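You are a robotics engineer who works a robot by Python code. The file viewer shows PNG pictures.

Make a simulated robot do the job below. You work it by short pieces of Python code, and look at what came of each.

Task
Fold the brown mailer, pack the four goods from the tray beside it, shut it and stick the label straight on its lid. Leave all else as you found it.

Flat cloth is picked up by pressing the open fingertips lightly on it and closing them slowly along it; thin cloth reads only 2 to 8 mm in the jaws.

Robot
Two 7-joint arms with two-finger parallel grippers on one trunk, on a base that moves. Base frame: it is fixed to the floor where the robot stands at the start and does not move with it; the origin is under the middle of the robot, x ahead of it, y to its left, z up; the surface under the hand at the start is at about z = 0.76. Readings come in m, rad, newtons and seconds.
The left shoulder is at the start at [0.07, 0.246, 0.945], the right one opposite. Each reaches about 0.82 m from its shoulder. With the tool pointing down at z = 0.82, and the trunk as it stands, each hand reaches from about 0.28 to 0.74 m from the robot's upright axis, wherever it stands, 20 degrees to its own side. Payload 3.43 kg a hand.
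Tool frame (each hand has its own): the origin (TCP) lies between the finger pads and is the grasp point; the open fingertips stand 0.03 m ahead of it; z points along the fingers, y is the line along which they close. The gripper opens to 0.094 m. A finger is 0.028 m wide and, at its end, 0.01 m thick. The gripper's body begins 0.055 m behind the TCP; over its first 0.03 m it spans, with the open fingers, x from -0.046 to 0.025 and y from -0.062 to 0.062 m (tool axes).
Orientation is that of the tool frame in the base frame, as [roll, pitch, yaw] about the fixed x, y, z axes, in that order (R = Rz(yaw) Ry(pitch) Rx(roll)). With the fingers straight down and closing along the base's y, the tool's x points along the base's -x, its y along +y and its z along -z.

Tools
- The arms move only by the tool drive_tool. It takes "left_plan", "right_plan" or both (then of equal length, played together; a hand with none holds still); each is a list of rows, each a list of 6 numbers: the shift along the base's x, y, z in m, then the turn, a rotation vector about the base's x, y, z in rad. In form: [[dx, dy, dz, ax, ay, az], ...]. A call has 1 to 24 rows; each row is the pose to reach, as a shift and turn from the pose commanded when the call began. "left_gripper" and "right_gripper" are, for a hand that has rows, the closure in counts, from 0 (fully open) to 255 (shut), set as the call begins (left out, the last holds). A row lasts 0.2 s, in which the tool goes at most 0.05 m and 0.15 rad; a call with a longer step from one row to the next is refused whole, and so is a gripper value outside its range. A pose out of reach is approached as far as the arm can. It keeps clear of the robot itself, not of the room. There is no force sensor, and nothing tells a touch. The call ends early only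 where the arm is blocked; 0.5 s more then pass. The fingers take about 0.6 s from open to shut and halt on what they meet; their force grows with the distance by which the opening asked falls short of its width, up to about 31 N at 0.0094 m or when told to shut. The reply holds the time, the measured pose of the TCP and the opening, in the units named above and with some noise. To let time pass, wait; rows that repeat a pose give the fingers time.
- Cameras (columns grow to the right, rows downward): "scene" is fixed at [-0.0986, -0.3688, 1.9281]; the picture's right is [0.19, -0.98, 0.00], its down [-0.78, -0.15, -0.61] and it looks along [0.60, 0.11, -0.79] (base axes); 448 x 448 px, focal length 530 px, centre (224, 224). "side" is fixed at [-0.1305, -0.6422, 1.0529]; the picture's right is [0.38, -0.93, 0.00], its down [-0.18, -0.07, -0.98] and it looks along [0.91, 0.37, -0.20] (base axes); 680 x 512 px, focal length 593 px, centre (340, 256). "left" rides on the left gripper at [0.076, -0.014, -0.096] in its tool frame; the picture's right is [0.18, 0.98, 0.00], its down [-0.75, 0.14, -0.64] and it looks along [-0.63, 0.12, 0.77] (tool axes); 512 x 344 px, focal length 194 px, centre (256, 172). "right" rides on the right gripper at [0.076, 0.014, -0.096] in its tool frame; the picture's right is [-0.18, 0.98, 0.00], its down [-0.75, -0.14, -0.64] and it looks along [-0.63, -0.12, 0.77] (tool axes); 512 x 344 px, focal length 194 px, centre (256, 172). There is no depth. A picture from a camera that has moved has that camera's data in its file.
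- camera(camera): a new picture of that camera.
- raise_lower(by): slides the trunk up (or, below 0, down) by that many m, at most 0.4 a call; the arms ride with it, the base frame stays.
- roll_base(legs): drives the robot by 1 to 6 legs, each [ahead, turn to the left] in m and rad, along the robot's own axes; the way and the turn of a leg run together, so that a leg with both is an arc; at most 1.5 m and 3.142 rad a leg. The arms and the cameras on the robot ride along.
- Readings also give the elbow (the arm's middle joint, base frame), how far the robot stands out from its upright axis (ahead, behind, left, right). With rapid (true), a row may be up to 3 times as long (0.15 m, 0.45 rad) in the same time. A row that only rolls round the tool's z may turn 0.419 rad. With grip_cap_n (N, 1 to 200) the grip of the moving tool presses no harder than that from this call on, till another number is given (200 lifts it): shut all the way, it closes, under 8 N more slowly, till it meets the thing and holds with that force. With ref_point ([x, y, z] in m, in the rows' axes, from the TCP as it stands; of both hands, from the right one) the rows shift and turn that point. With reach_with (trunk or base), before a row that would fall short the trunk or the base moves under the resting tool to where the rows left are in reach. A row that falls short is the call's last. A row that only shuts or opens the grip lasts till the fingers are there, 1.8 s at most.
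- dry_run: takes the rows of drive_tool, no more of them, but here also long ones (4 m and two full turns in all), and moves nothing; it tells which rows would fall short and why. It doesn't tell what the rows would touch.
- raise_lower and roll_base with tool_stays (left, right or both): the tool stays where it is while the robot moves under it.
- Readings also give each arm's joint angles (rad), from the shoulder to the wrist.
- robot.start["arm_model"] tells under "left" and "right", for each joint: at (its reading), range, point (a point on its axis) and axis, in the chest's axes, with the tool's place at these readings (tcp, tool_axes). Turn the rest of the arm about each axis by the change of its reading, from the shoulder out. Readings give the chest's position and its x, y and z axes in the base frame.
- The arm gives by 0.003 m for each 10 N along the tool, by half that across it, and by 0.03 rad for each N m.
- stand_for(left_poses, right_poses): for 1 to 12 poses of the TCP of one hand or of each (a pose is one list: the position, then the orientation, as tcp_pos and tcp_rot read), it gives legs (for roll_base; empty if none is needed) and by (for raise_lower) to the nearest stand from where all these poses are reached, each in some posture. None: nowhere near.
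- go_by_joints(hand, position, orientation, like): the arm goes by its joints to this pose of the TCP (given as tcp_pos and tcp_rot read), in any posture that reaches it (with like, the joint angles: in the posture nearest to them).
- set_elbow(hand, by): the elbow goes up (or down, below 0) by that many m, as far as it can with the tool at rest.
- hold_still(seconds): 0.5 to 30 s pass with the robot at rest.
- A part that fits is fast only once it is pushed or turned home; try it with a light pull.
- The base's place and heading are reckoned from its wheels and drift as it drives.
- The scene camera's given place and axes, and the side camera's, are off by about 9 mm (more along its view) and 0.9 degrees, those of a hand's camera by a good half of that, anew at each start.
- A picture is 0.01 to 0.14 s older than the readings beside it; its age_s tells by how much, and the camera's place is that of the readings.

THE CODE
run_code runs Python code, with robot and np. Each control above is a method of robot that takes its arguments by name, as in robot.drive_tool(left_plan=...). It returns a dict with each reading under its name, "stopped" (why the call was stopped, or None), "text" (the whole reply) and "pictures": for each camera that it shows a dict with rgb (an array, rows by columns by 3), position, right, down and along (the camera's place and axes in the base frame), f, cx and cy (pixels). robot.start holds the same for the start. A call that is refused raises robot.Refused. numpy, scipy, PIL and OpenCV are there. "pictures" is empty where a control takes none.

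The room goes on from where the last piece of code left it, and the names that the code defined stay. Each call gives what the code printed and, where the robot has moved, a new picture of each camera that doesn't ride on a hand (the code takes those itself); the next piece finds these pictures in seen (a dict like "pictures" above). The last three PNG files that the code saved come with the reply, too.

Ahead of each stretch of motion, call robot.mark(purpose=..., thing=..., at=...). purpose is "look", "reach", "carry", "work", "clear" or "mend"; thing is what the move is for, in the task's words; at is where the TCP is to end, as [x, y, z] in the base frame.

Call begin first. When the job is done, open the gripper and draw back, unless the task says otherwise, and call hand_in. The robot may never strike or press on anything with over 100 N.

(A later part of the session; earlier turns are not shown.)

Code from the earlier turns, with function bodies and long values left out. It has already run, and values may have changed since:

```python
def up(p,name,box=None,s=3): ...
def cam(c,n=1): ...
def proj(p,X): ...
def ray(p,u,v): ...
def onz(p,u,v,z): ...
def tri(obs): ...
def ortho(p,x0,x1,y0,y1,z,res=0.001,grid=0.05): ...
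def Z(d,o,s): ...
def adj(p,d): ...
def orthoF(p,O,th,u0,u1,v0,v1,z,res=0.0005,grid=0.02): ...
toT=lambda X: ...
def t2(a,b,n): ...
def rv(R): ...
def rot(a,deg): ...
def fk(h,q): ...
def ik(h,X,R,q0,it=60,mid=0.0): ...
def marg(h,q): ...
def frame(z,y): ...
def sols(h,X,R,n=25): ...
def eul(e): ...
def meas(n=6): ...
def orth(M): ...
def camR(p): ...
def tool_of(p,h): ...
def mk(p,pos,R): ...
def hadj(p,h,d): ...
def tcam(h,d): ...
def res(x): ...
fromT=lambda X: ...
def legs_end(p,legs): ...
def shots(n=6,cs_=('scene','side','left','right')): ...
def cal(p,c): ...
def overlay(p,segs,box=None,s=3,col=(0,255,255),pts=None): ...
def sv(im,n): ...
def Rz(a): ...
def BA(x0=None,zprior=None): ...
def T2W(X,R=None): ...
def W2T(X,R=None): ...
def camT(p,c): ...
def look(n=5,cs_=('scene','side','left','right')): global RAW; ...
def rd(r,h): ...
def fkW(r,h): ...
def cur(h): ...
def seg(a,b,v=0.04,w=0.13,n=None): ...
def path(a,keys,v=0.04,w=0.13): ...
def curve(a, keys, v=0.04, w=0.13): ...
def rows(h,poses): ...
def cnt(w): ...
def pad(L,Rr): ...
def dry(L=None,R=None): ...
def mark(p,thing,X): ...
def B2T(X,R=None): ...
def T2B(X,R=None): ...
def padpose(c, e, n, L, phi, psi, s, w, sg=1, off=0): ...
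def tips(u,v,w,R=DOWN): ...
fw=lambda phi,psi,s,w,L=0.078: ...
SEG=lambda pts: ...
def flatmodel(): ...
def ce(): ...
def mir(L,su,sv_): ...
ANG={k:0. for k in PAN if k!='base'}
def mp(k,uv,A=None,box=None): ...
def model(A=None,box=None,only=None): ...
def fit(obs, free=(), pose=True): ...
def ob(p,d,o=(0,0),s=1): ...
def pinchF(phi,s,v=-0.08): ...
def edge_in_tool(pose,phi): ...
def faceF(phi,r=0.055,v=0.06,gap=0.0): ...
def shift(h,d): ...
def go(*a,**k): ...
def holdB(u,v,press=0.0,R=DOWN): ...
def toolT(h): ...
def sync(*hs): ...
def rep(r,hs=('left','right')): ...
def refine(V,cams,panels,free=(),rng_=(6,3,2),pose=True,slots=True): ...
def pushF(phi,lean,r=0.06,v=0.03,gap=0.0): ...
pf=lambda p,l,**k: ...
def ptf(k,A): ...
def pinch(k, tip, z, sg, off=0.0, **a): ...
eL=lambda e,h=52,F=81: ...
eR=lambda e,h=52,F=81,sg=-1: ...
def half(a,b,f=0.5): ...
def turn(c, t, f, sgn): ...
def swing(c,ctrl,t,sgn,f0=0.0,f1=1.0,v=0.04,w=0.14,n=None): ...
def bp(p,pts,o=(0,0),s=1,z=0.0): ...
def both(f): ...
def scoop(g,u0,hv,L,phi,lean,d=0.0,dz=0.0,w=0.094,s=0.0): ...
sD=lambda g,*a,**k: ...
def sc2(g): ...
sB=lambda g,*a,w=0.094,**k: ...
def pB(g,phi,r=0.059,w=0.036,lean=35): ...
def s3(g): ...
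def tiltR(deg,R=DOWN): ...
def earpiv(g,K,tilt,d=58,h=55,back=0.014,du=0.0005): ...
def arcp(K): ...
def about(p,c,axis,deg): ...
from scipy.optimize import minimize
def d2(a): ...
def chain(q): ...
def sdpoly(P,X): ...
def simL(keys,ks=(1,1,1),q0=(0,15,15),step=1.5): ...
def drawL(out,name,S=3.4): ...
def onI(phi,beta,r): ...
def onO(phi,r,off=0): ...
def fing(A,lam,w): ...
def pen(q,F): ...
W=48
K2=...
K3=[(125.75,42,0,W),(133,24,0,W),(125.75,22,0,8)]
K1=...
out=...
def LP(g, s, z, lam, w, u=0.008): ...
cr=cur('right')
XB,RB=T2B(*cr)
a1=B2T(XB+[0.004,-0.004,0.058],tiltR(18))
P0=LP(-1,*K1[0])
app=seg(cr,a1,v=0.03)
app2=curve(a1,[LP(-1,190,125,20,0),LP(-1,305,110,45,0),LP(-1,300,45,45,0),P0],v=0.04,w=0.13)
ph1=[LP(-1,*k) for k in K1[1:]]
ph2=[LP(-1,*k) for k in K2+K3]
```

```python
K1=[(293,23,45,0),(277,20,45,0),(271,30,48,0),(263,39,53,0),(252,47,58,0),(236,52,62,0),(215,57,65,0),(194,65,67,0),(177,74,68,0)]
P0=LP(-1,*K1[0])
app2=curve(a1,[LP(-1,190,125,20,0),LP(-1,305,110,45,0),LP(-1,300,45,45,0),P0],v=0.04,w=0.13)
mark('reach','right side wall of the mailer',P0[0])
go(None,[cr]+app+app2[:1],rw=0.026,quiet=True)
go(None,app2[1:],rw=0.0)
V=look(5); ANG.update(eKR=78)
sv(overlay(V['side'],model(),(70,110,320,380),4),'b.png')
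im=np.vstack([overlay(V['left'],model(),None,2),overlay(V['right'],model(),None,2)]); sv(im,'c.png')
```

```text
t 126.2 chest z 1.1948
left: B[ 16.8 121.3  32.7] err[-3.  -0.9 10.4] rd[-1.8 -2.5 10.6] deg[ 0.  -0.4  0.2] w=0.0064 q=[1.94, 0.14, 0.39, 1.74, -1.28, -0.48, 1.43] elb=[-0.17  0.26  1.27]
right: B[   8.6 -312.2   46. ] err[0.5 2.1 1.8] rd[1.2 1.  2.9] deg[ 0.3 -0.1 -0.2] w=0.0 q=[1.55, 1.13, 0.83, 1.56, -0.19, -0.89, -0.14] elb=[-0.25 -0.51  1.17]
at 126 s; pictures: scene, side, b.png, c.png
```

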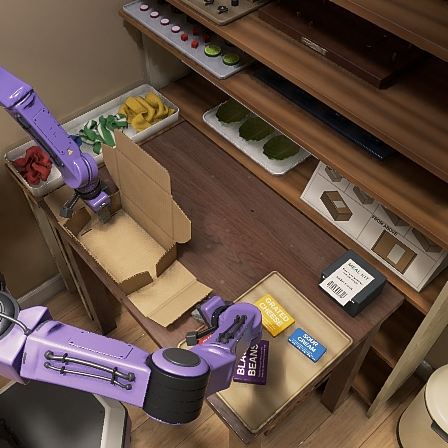

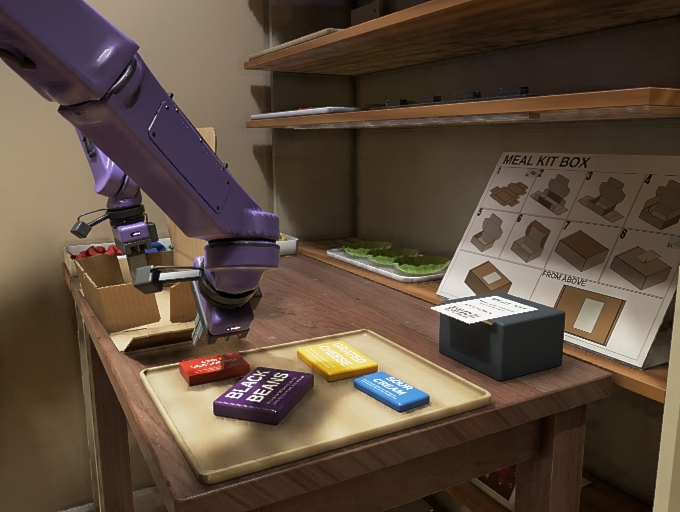

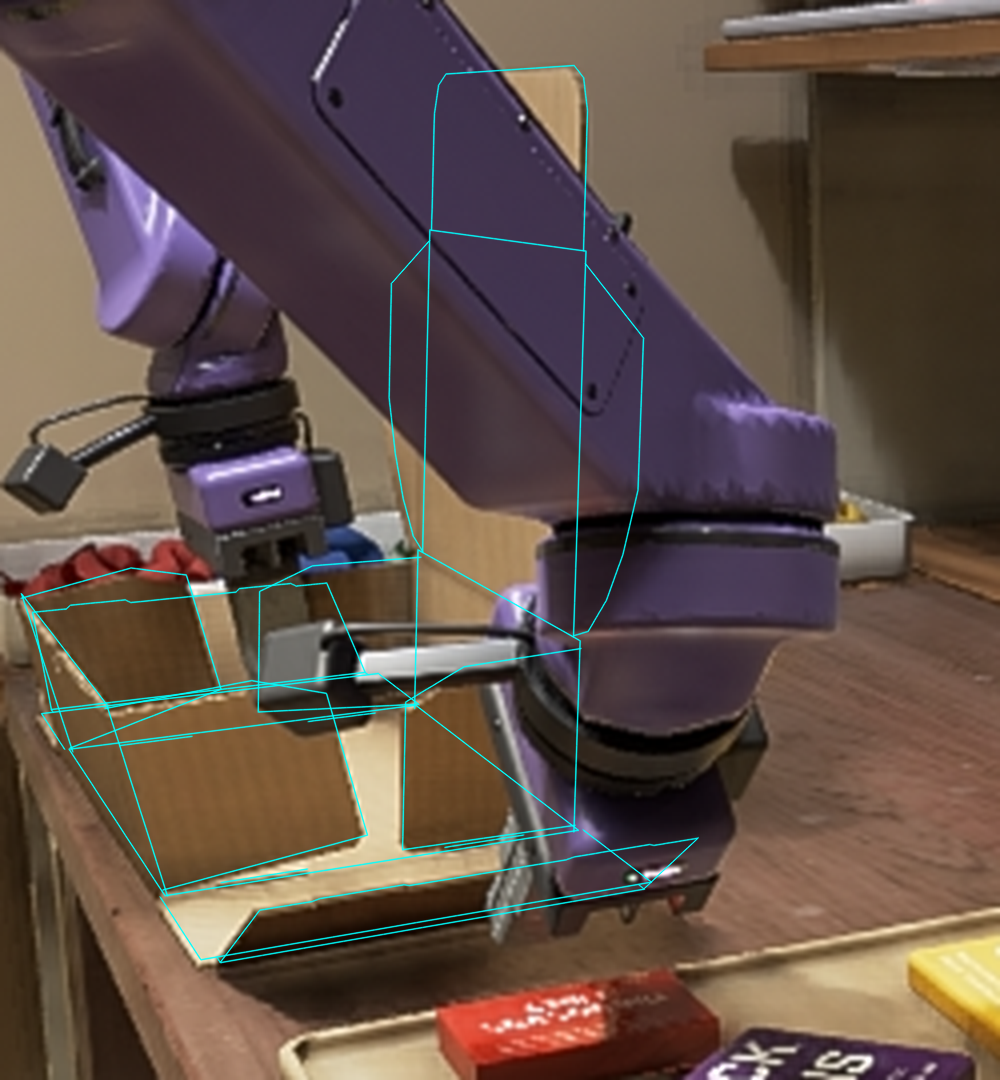

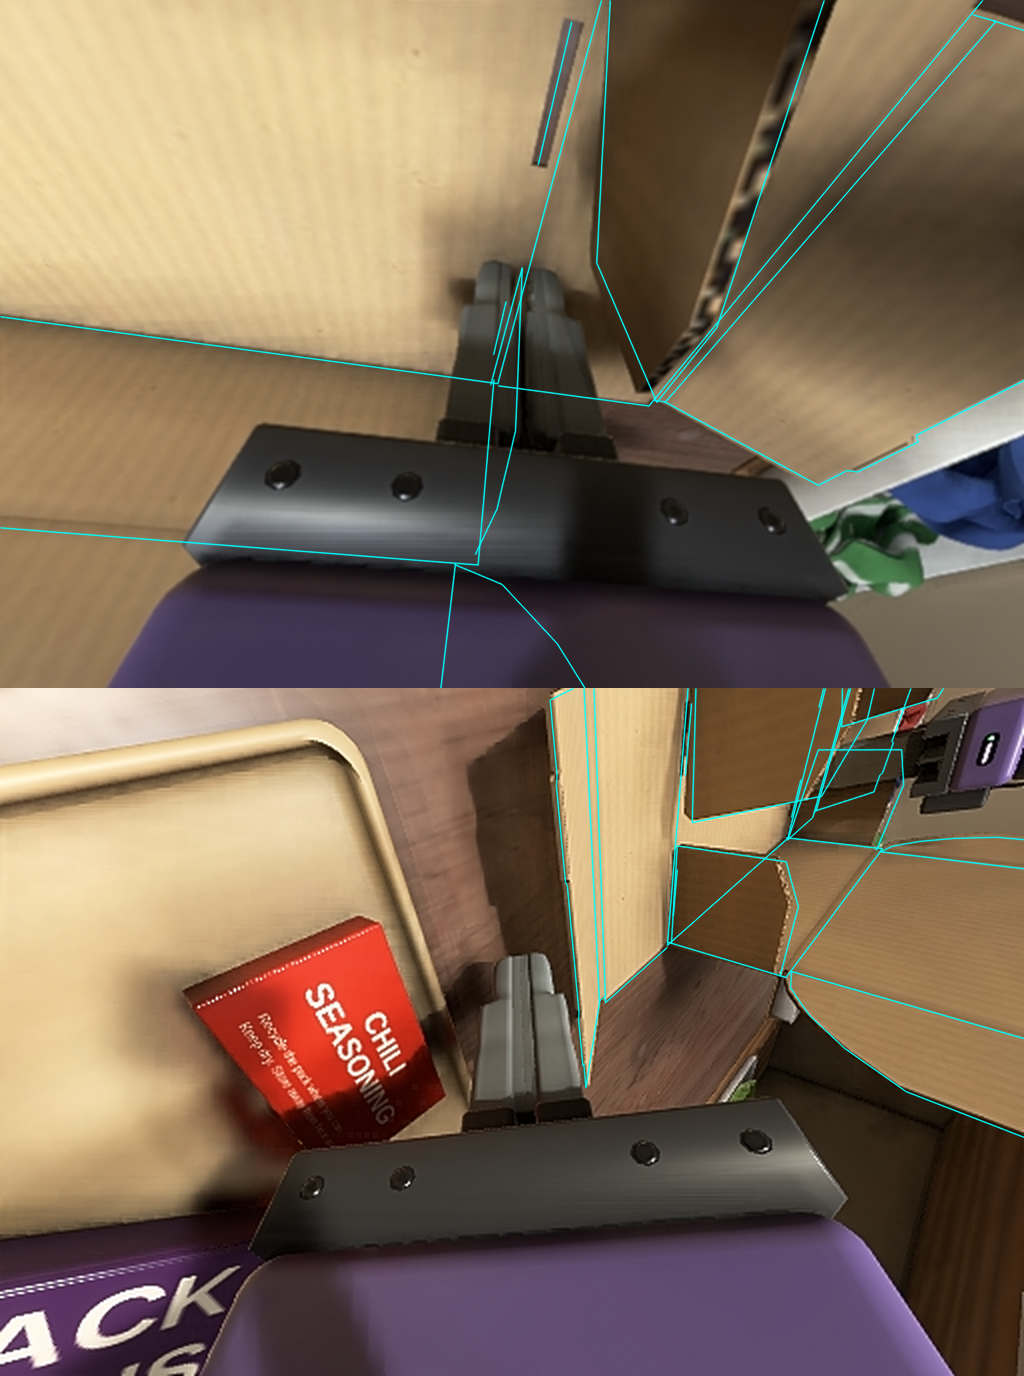

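```python
ph1=[LP(-1,*k) for k in K1[1:]]
mark('work','right side wall of the mailer',ph1[-1][0])
go(None,ph1)
V=look(5); ANG.update(oR=53,bR=22,iR=20,eKR=84,eFR=79)
sv(overlay(V['scene'],model(),(60,160,240,340),5),'a.png')
sv(overlay(V['side'],model(),(70,200,320,380),4),'b.png')
im=np.vstack([overlay(V['left'],model(),None,2),overlay(V['right'],model(),None,2)]); sv(im,'c.png')
```

```text
t 128.3 chest z 1.1945
left: B[ 16.9 121.3  32.7] err[-2.9 -1.  10.4] rd[-1.8 -2.5 10.6] deg[ 0.1 -0.4  0.2] w=0.0064 q=[1.94, 0.14, 0.39, 1.74, -1.28, -0.48, 1.43] elb=[-0.17  0.26  1.27]
right: B[   8.8 -202.8   86.2] err[0.8 2.  0.9] rd[0.5 1.2 2. ] deg[ 0.  -0.  -0.3] w=0.0 q=[1.31, 1.05, 1.08, 1.59, 0.2, -0.94, -0.37] elb=[-0.24 -0.5   1.14]
at 128 s; pictures: scene, side, a.png, b.png, c.png
```

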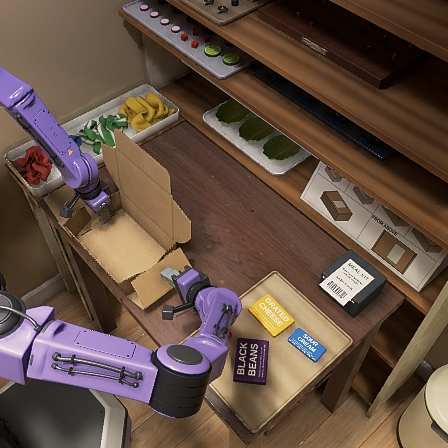

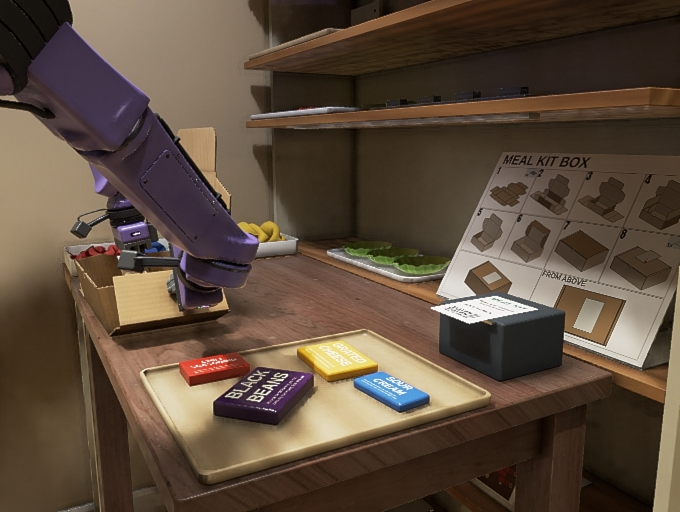

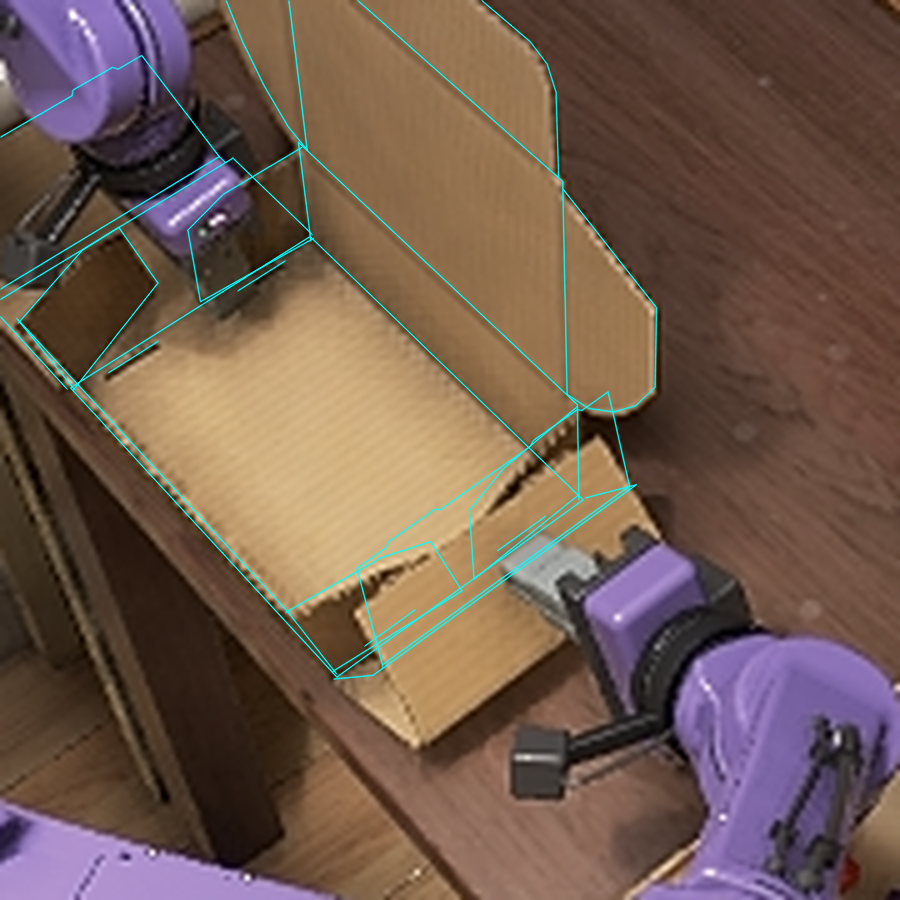

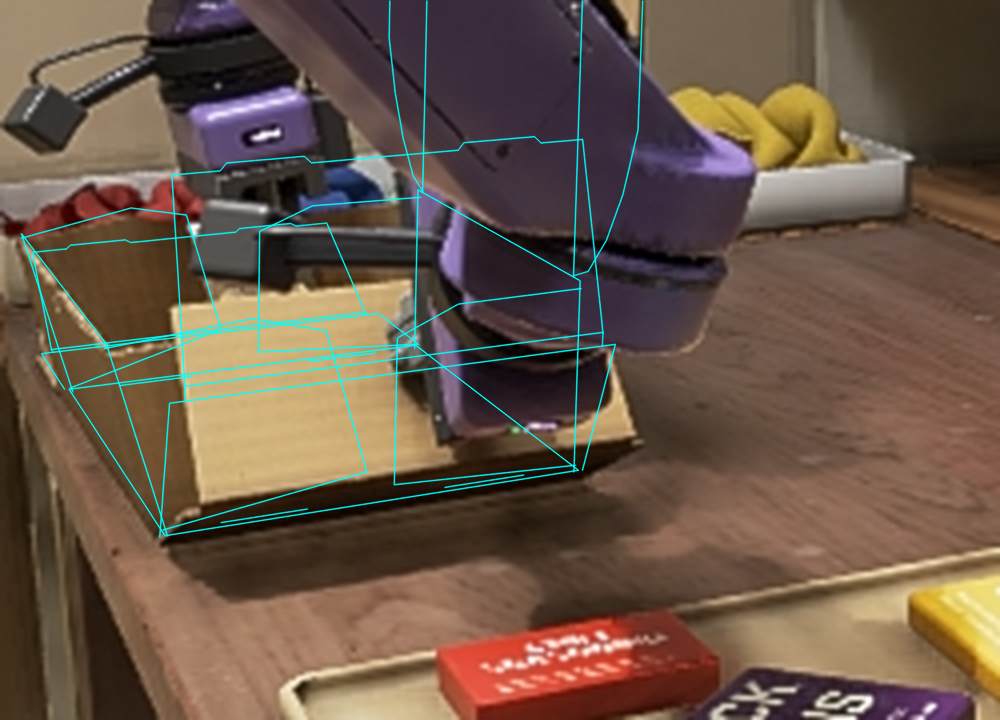

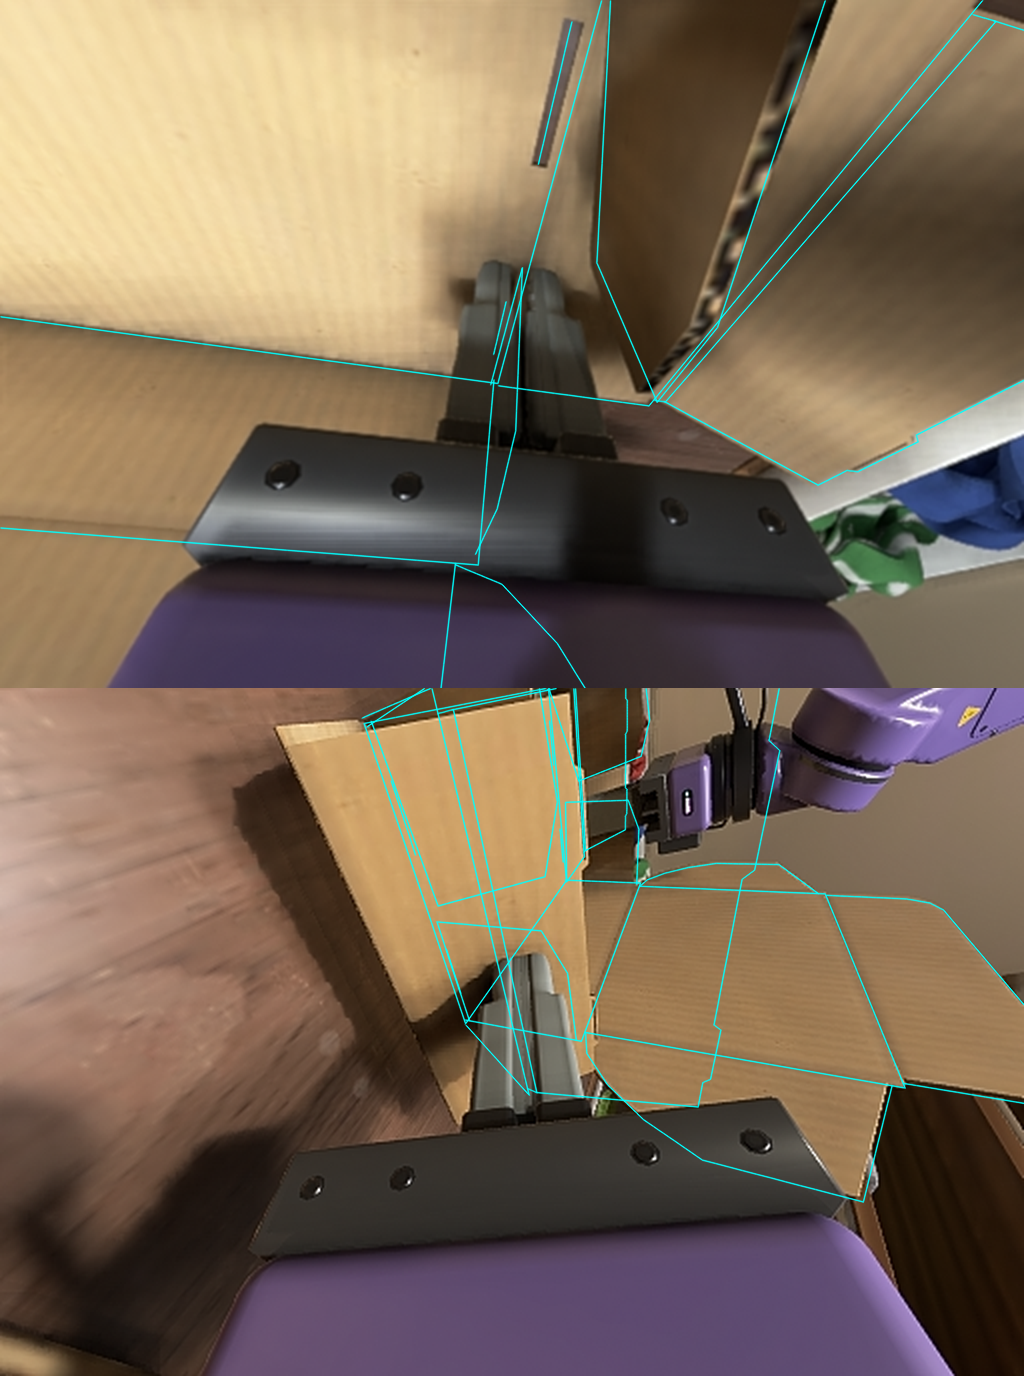

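```python
ANG.update(oR=22,bR=50,iR=50,eKR=78,eFR=75)
o=ob(V['right'],{('oR',(-82.3,-204)):(277,728-688),('iR',(-74.6,-286)):(571,695-688),('iR',(-77,-210.5)):(291,748-688),('iR',(74.6,-286)):(595,1072-688)},(0,0),2)
o+=ob(V['scene'],{('oR',(-82.3,-204)):(420,748),('iR',(-74.6,-286)):(356,612),('iR',(74.6,-286)):(600,436)},(60,160),5)
o+=ob(V['side'],{('iR',(-74.6,-286)):(172,306),('oR',(82.3,-204)):(641,443)},(70,200),4)
fit(o,free=['oR','bR','iR'],pose=False)
V=look(8)
sv(overlay(V['scene'],model(),(100,230,210,320),9),'a.png')
up(V['scene'],'b.png',(100,230,210,320),9)
up(V['right'],'c.png',(120,0,320,230),5)
```

```text
BOX [-0.0494  0.0177] 1.24 {'oR': np.float64(23.3), 'bR': np.float64(41.0), 'iR': np.float64(62.9)} res [-1.2, -2.2, 0.0, -1.2, -1.1, 0.2, 0.4, -0.8, -1.4, -1.1, -0.2, -1.0, -0.4, -0.2, 0.9, -1.0, 0.1, -1.2]
at 128 s; pictures: a.png, b.png, c.png
```

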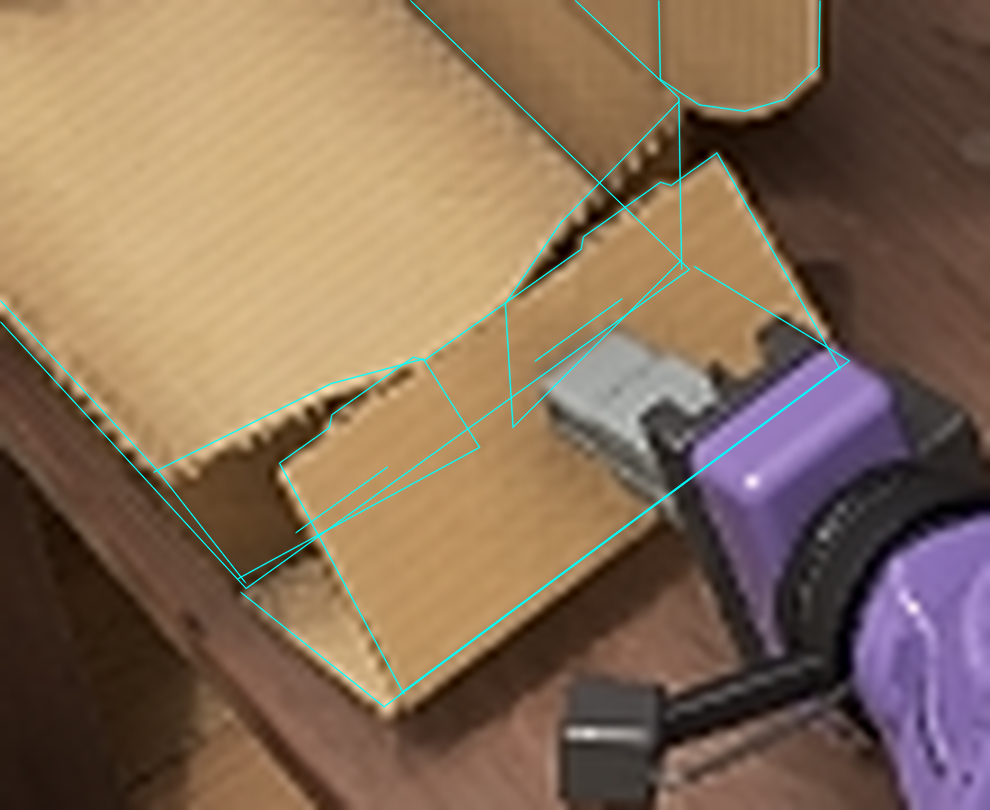

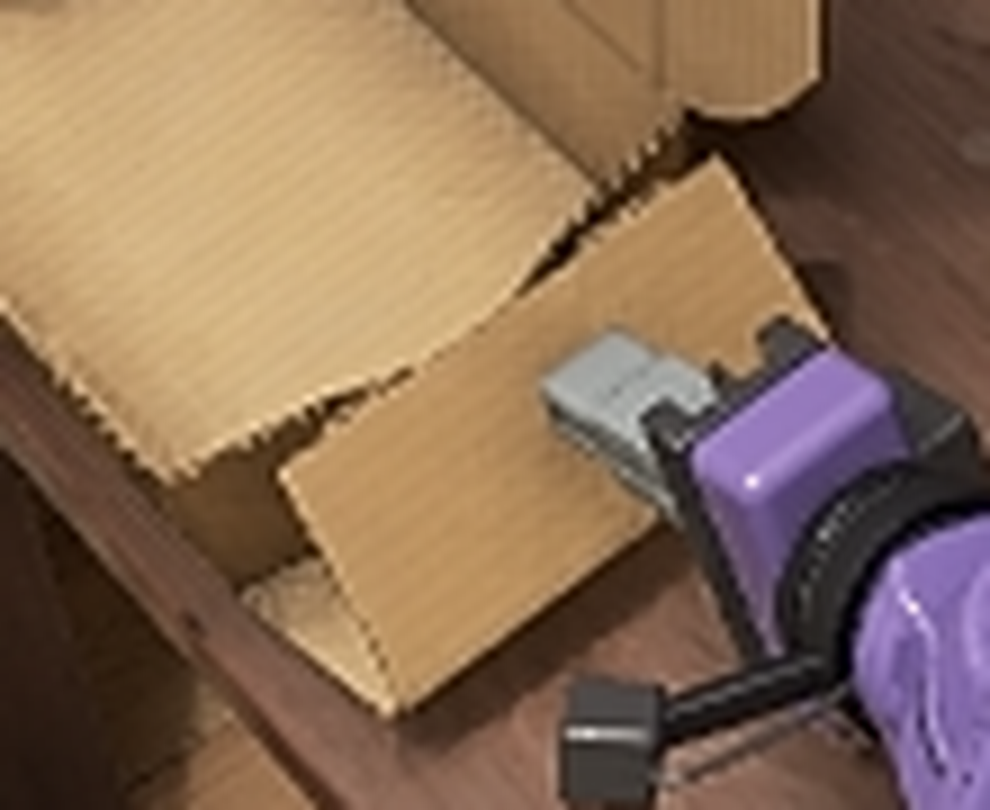

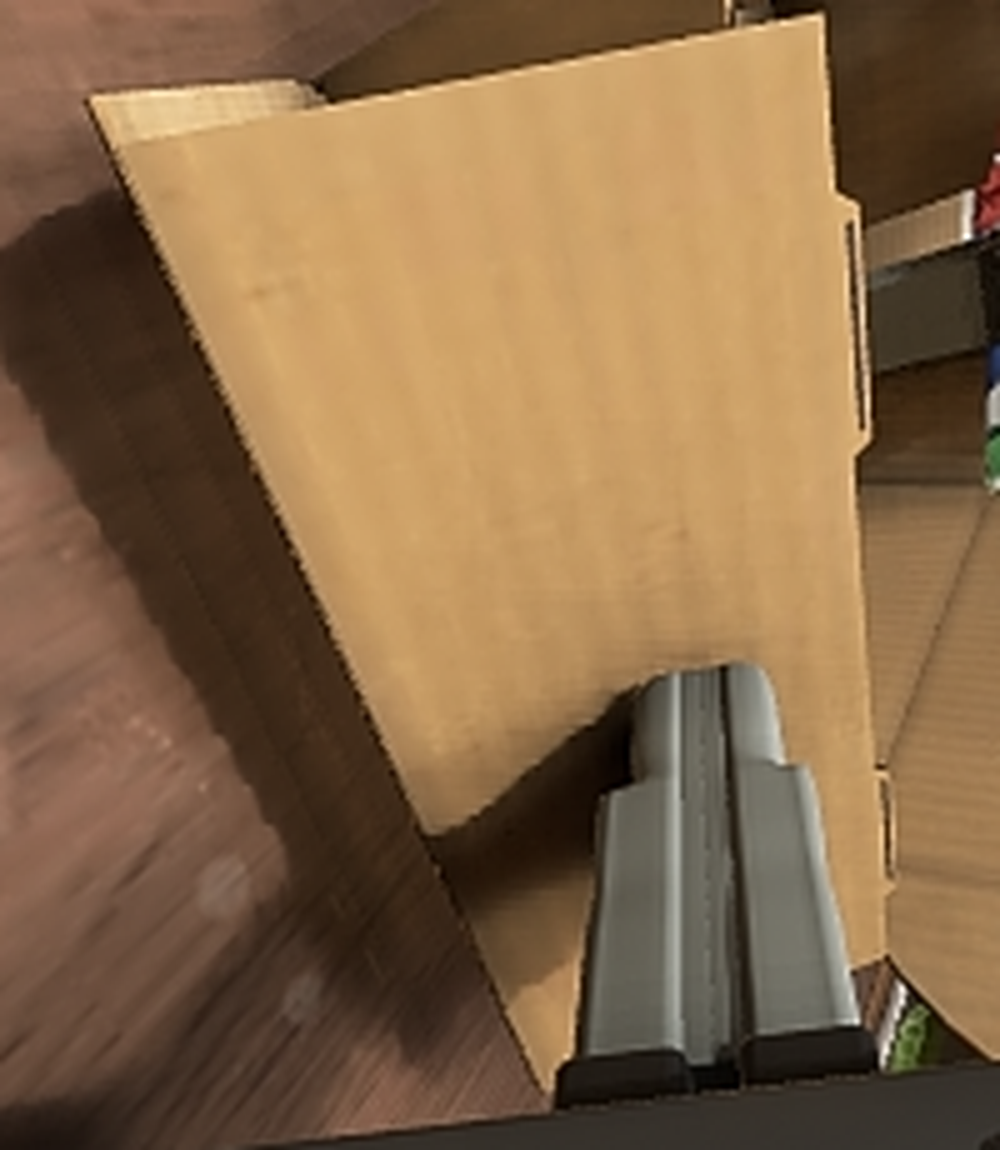

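```python
def contacts(q,F):
    # gaps and sliding coordinates of all candidate contacts
    C=chain(q); w=np.linalg.norm(F[0][0]-F[1][0]); G=[];S=[];M=[]
    for j,P in enumerate(F):
        ax=(P[5]-P[0])/85; yo=(P[1]-P[0])/9.5
        G+=list(sdpoly(P,C[1:])-1.25); S+=list((C[1:]-P[0])@ax+np.maximum((C[1:]-P[0])@yo,0)*((C[1:]-P[0])@ax<0)); M+=list(np.where(((C[1:]-P[0])@yo<0)&((C[1:]-P[0])@ax>0),1,0))
        for m,(a,b) in enumerate(((C[0],C[1]),(C[2],C[3]))):
            L=np.linalg.norm(b-a); t=(b-a)/L; n=np.array([t[1],-t[0]]); al=(P[:4]-a)@t; h=(P[:4]-a)@n
            off=(m==0 and j==1 and (w>30 or q[1]+q[2]>80)) or (m==1 and j==0 and (w>50 or q[1]+q[2]>125))
            G+=list(np.where((al>0)&(al<L)&(h>-8)&(not off),h-1.25,9)); S+=list(al); M+=[1 if w>20 else 0,0,0,0]
    return np.array(G),np.array(S),np.array(M)
def simF(keys,kb,mu,st=None,mup=1.2,step=1.0):
    q,mx,N=(np.array([0,15,15.]),np.array([10,37.3,37.3]),None) if st is None else (st[0].copy(),st[1].copy(),st[2]); ks=np.array([1,kb,kb]); out=[]
    k0=np.array(keys[0],float); S0=contacts(q,fing(k0[:2],k0[2],k0[3]))[1]
    for a,b in zip(keys[:-1],keys[1:]):
        a,b=np.array(a,float),np.array(b,float); n=int(np.ceil(max(np.linalg.norm(b[:2]-a[:2]),abs(b[2]-a[2]),abs(b[3]-a[3]))/step))
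        for k in range(1,n+1):
            s=a+(b-a)*k/n; F=fing(s[:2],s[2],s[3]); rest=0.55*(mx-10)
            if N is None: N=np.zeros(len(S0))
            def En(x):
                G,S,M=contacts(x,F); ov=np.maximum(x-mx,0)
                return (ks*(0.5*(x-rest)**2-0.275*ov**2)).sum()+60*(np.minimum(G,0)**2).sum()+(np.where(M,mup,mu)*N*np.sqrt((S-S0)**2+0.003)).sum()
            q=minimize(En,q,method='L-BFGS-B',bounds=[(max(0,q[0]-3),min(91,q[0]+3)),(q[1]-3,q[1]+3),(q[2]-3,q[2]+3)],options=dict(maxiter=25)).x; mx=np.maximum(mx,q)
            G,S0,M=contacts(q,F); N=0.5*N+0.5*120*np.maximum(-G,0)
        out.append((b,q.copy(),0))
    return out,(q,mx,N)
import time; t0=time.time()
K1a=[(s-2,z+1,l,w) for s,z,l,w in K1]; HY={}
for kb,mu in ((1,0.3),(1,0.6),(0.7,0.3),(0.5,0.3),(0.3,0.3)):
    out,st=simF(K1a,kb,mu); HY[kb,mu]=st; print(kb,mu,[(round(q[0]),round(q[1]+q[2])) for s,q,_ in out],round(time.time()-t0))
```

```text
1 0.3 [(0, 30), (3, 33), (5, 36), (10, 40), (16, 43), (27, 45), (42, 45), (54, 46)] 8
1 0.6 [(0, 30), (3, 34), (5, 37), (9, 41), (15, 46), (25, 52), (33, 71), (43, 80)] 17
0.7 0.3 [(0, 30), (2, 34), (5, 38), (8, 43), (14, 48), (24, 54), (34, 69), (49, 64)] 25
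0.5 0.3 [(0, 30), (2, 35), (4, 39), (7, 46), (10, 56), (15, 71), (22, 86), (32, 97)] 34
0.3 0.3 [(0, 30), (2, 36), (3, 41), (5, 50), (7, 62), (8, 81), (12, 97), (10, 110)] 43
at 128 s; pictures: none, as the robot has not moved
```

```python
def fromB(B,lam,w): return (*(np.array(B)+w*d2(-lam)),lam,w)
K2=[(175.5,75,68,0),(174,75.5,60,0),(173,77,52,0),fromB((172,78),52,64),fromB((171,77),61,64),fromB((170,77),70,64),(*onO(25,68),74,64),(*onO(32,66),76,64),(*onO(42,65),75,64)]
K3=[(*onO(52,65),70,48),(*onO(63,65),63,48),(*onO(75,65),53,48),(*onO(86,65),39,48),(*onO(90,64),20,48),(*onO(90,61),0,48)]
st0=(np.array([23.3,52,52.]),np.array([24,52,52.]),None)
for kb,mu in ((0.45,0.3),(0.75,0.6)):
    out,st=simF(K2+K3,kb,mu,st0,step=1.5); print(kb,mu)
    for s,q,p in out: print('  ',s.round(0),q.round(0),'beta',round(q[1]+q[2]),'tip',chain(q)[3].round(0))
    if kb<0.5: drawL(out[:8],'a.png')
drawL(out[:8],'b.png')
dry(None,[LP(-1,*k) for k in K2+K3])
```

```text
0.45 0.3
   [174.  76.  60.   0.] [19. 54. 50.] beta 104 tip [160.  94.]
   [173.  77.  52.   0.] [20. 54. 50.] beta 104 tip [159.  95.]
   [211.  28.  52.  64.] [20. 54. 50.] beta 104 tip [159.  94.]
   [202.  21.  61.  64.] [19. 55. 51.] beta 105 tip [158.  93.]
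   [192.  17.  70.  64.] [20. 55. 51.] beta 106 tip [157.  93.]
   [187.  26.  74.  64.] [27. 50. 46.] beta 95 tip [157. 104.]
   [181.  33.  76.  64.] [32. 46. 43.] beta 90 tip [154. 111.]
   [174.  41.  75.  64.] [42. 41. 40.] beta 81 tip [144. 121.]
   [166.  49.  70.  48.] [52. 42. 40.] beta 83 tip [121. 122.]
   [155.  56.  63.  48.] [63. 40. 38.] beta 78 tip [101. 124.]
   [143.  61.  53.  48.] [75. 39. 36.] beta 75 tip [ 77. 119.]
   [130.  64.  39.  48.] [86. 42. 37.] beta 79 tip [ 54. 103.]
   [126.  63.  20.  48.] [90. 52. 45.] beta 97 tip [45. 74.]
   [126.  60.   0.  48.] [90. 66. 53.] beta 119 tip [53. 45.]
0.75 0.6
   [174.  76.  60.   0.] [21. 53. 50.] beta 103 tip [158.  96.]
   [173.  77.  52.   0.] [22. 53. 50.] beta 102 tip [157.  97.]
   [211.  28.  52.  64.] [23. 52. 50.] beta 102 tip [156.  98.]
   [202.  21.  61.  64.] [23. 53. 50.] beta 103 tip [155.  97.]
   [192.  17.  70.  64.] [23. 53. 50.] beta 104 tip [154.  97.]
   [187.  26.  74.  64.] [30. 48. 44.] beta 92 tip [154. 109.]
   [181.  33.  76.  64.] [36. 44. 41.] beta 85 tip [152. 116.]
   [174.  41.  75.  64.] [44. 41. 38.] beta 78 tip [143. 124.]
   [166.  49.  70.  48.] [52. 42. 41.] beta 83 tip [121. 122.]
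   [155.  56.  63.  48.] [63. 40. 38.] beta 78 tip [101. 124.]
   [143.  61.  53.  48.] [75. 39. 37.] beta 75 tip [ 78. 119.]
   [130.  64.  39.  48.] [86. 41. 37.] beta 79 tip [ 54. 103.]
   [126.  63.  20.  48.] [91. 51. 45.] beta 96 tip [43. 74.]
   [126.  60.   0.  48.] [91. 66. 53.] beta 118 tip [52. 44.]
15 rows: every row is in reach
at 128 s; pictures: scene, side, a.png, b.png
```

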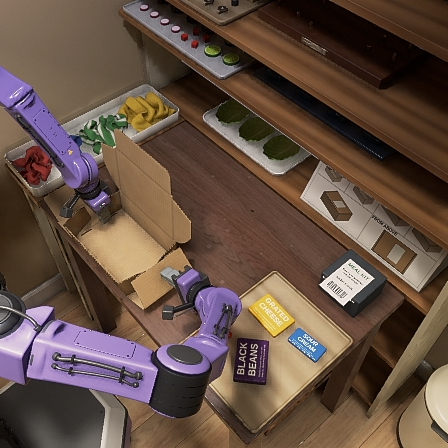

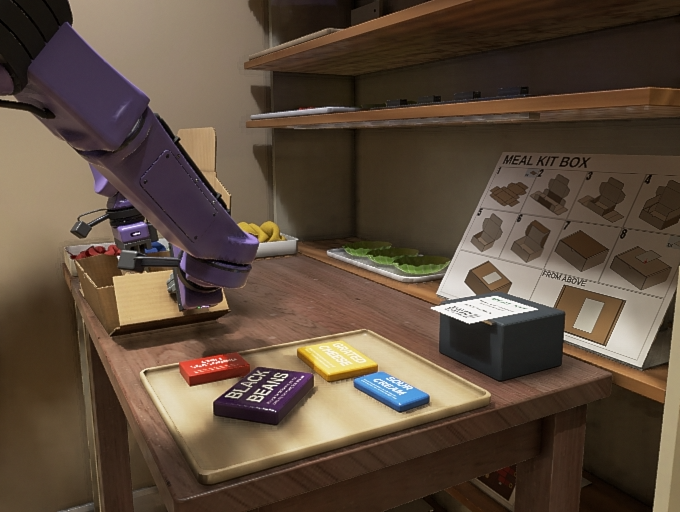

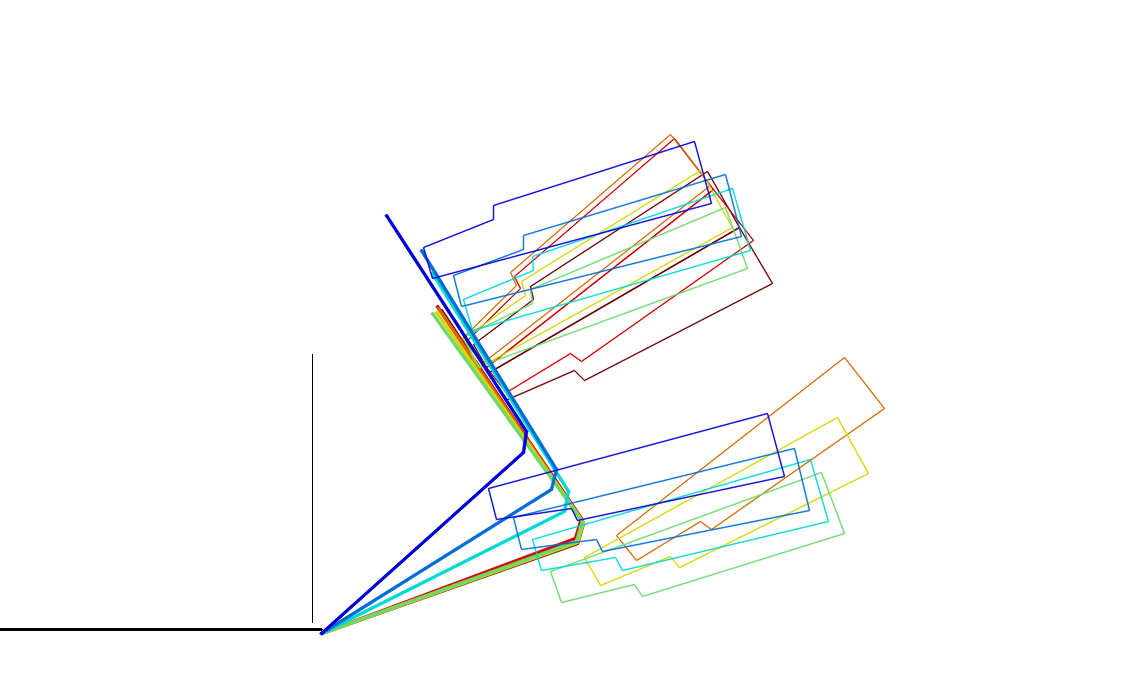

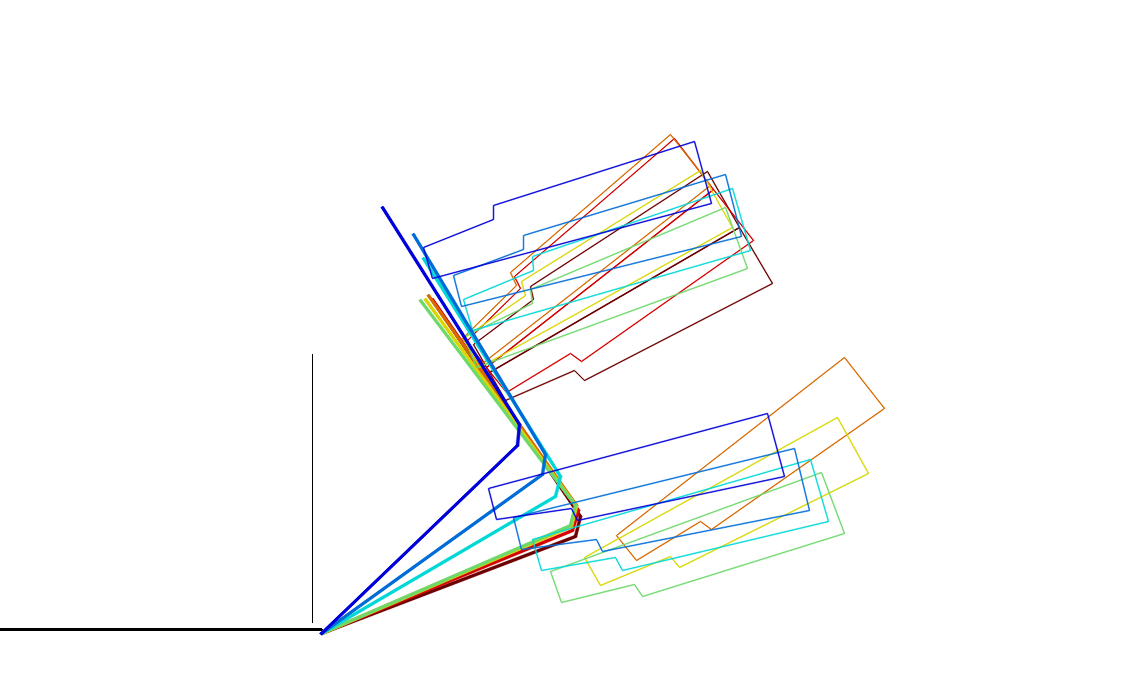

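```python
def LR(k,u=0.008): return LP(-1,k[0]+1.5,k[1]-1,k[2],k[3],u)
c1=[fromB((174,75),61,30),fromB((173.5,75.5),54,30)]
c2=[fromB((173,76),54,64),fromB((172,76),62,64),fromB((171,76),70,64),(*onO(25,68),74,64),(*onO(32,66),76,64),(*onO(39,65),75,64),(*onO(46,65),73,64)]
mark('work','right side wall of the mailer',LR(c2[-1])[0])
go(None,[LR(k) for k in c1],rw=0.030,quiet=True)
go(None,[LR(k) for k in c2],rw=0.064)
V=look(5); ANG.update(oR=46,bR=41,iR=40,eKR=83,eFR=76)
sv(overlay(V['scene'],model(),(90,210,220,330),8),'a.png')
sv(overlay(V['side'],model(),(70,200,320,380),4),'b.png')
sv(overlay(V['right'],model(),None,2),'c.png')
```

```text
t 131.1 chest z 1.1945
left: B[ 16.9 121.3  32.7] err[-2.9 -1.  10.4] rd[-1.8 -2.5 10.6] deg[ 0.1 -0.4  0.2] w=0.0064 q=[1.94, 0.14, 0.39, 1.74, -1.28, -0.48, 1.43] elb=[-0.17  0.26  1.28]
right: B[   9.8 -189.7   83.7] err[1.8 1.7 0.7] rd[0.8 0.2 1.8] deg[-0.1 -0.1 -0.2] w=0.0638 q=[1.24, 1.01, 1.13, 1.55, 0.3, -0.99, -0.43] elb=[-0.24 -0.49  1.13]
at 131 s; pictures: scene, side, a.png, b.png, c.png
```

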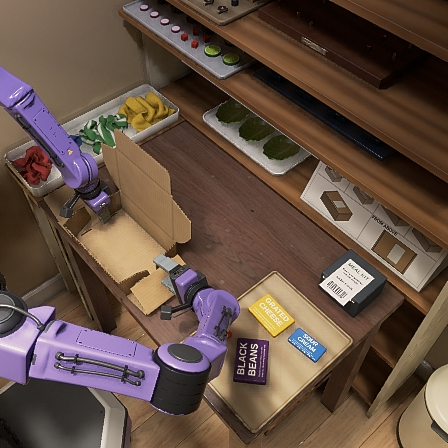

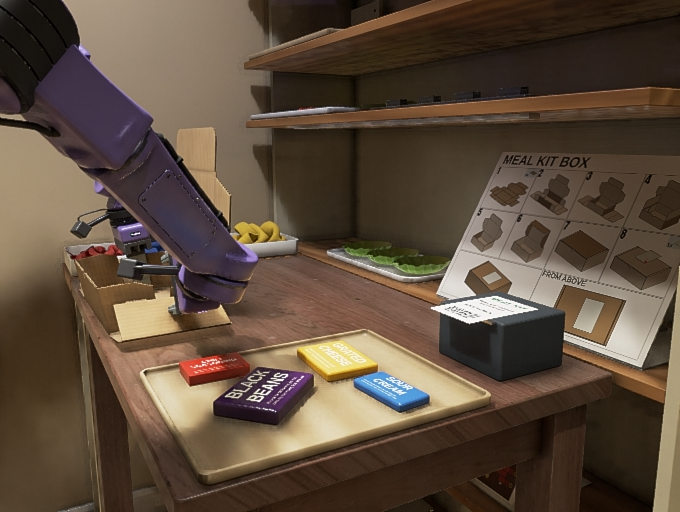

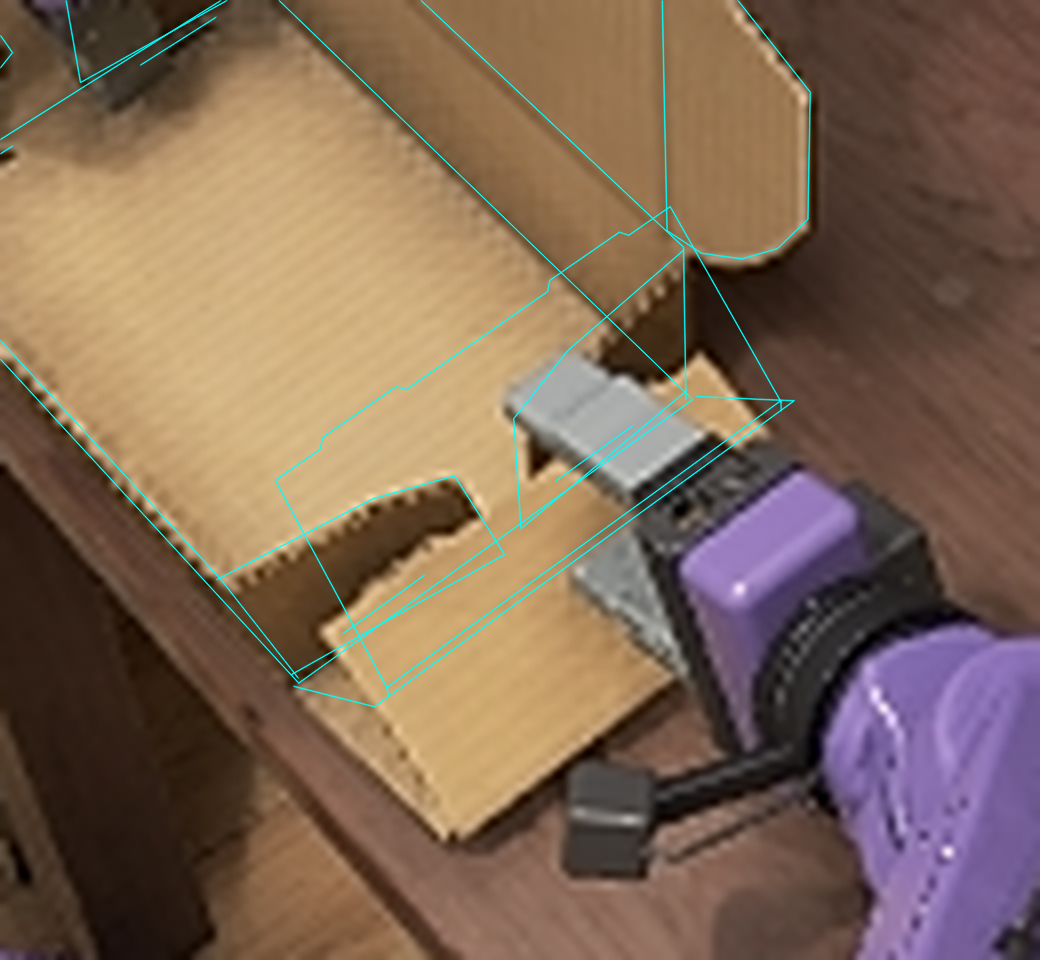

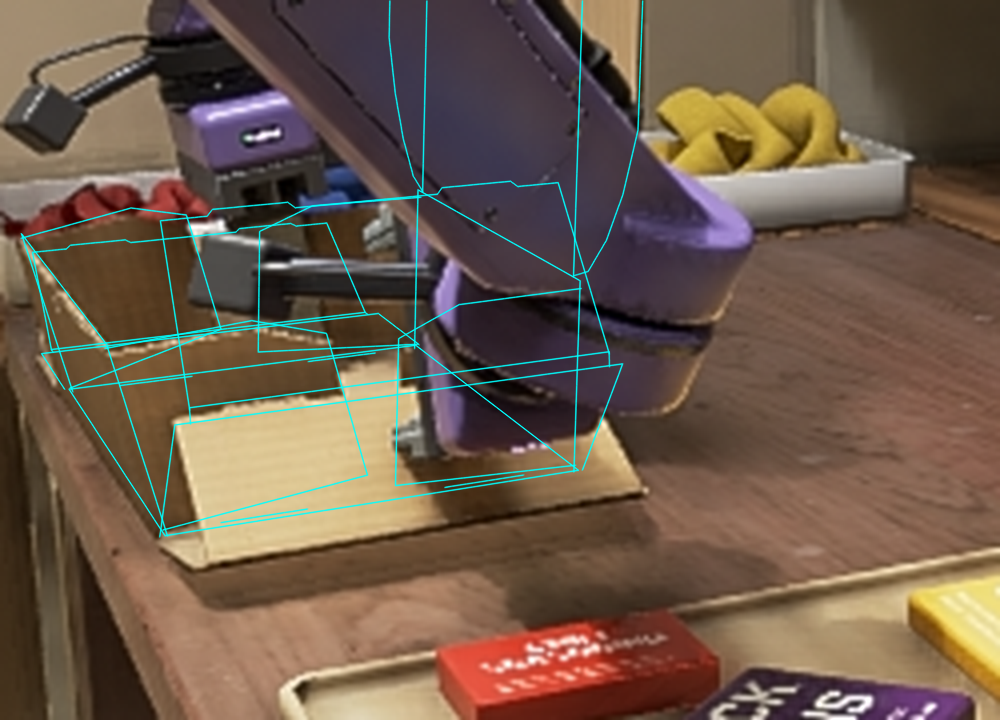

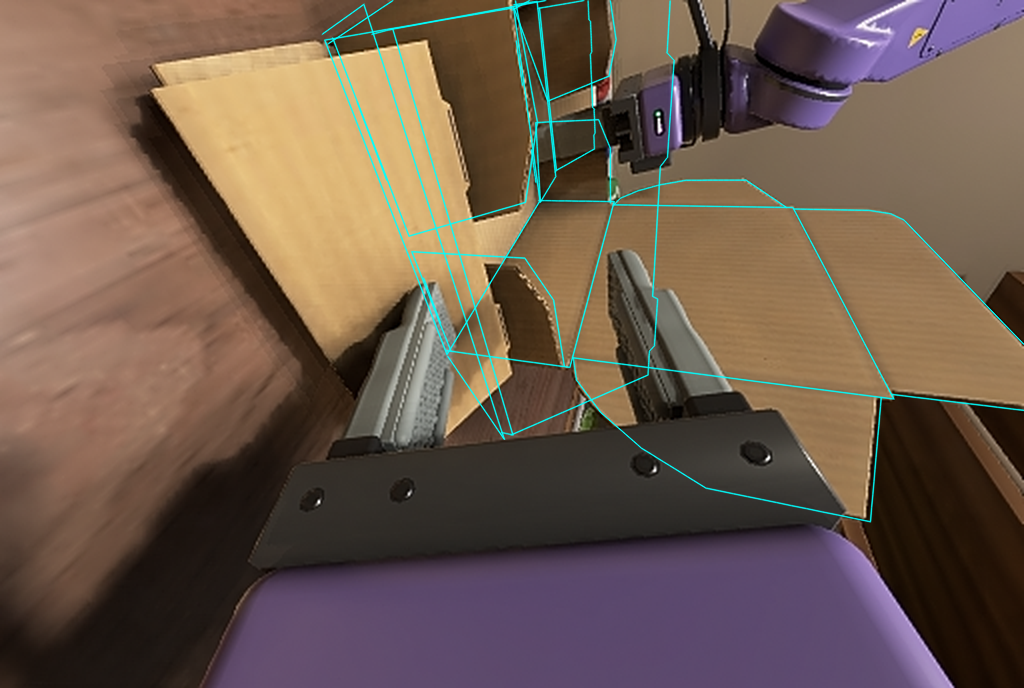

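```python
ANG.update(oR=2,bR=65,iR=68,eKR=78,eFR=75)
o=ob(V['right'],{('oR',(-82.3,-204)):(153,66),('iR',(-74.6,-286)):(428,41),('iR',(-77,-210.5)):(155,92),('iR',(74.6,-286)):(512,372)},(0,0),2)
o+=ob(V['scene'],{('iR',(-74.6,-286)):(320,630),('iR',(74.6,-286)):(700,353)},(90,210),8)
o+=ob(V['side'],{('iR',(-74.6,-286)):(172,422),('oR',(82.3,-204)):(648,493)},(70,200),4)
fit(o,free=['oR','bR','iR'],pose=False)
q=(ANG['oR'],ANG['bR'],ANG['iR']); print(chain(q).round(1))
sv(overlay(V['right'],model(only=['oR','bR','iR','eKR','eFR','base']),(50,0,350,240),3.5),'c.png')
```

```text
BOX [-0.0494  0.0177] 1.24 {'oR': np.float64(11.2), 'bR': np.float64(28.1), 'iR': np.float64(114.6)} res [-0.7, -6.4, -0.7, -2.8, -0.5, -3.8, -0.1, -0.7, -0.0, -1.3, -0.4, -0.4, 1.5, -2.1, -0.0, -2.8]
[[124.5  -1.2]
 [202.9  14.2]
 [207.6  18.1]
 [139.8  51.4]]
at 131 s; pictures: c.png
```

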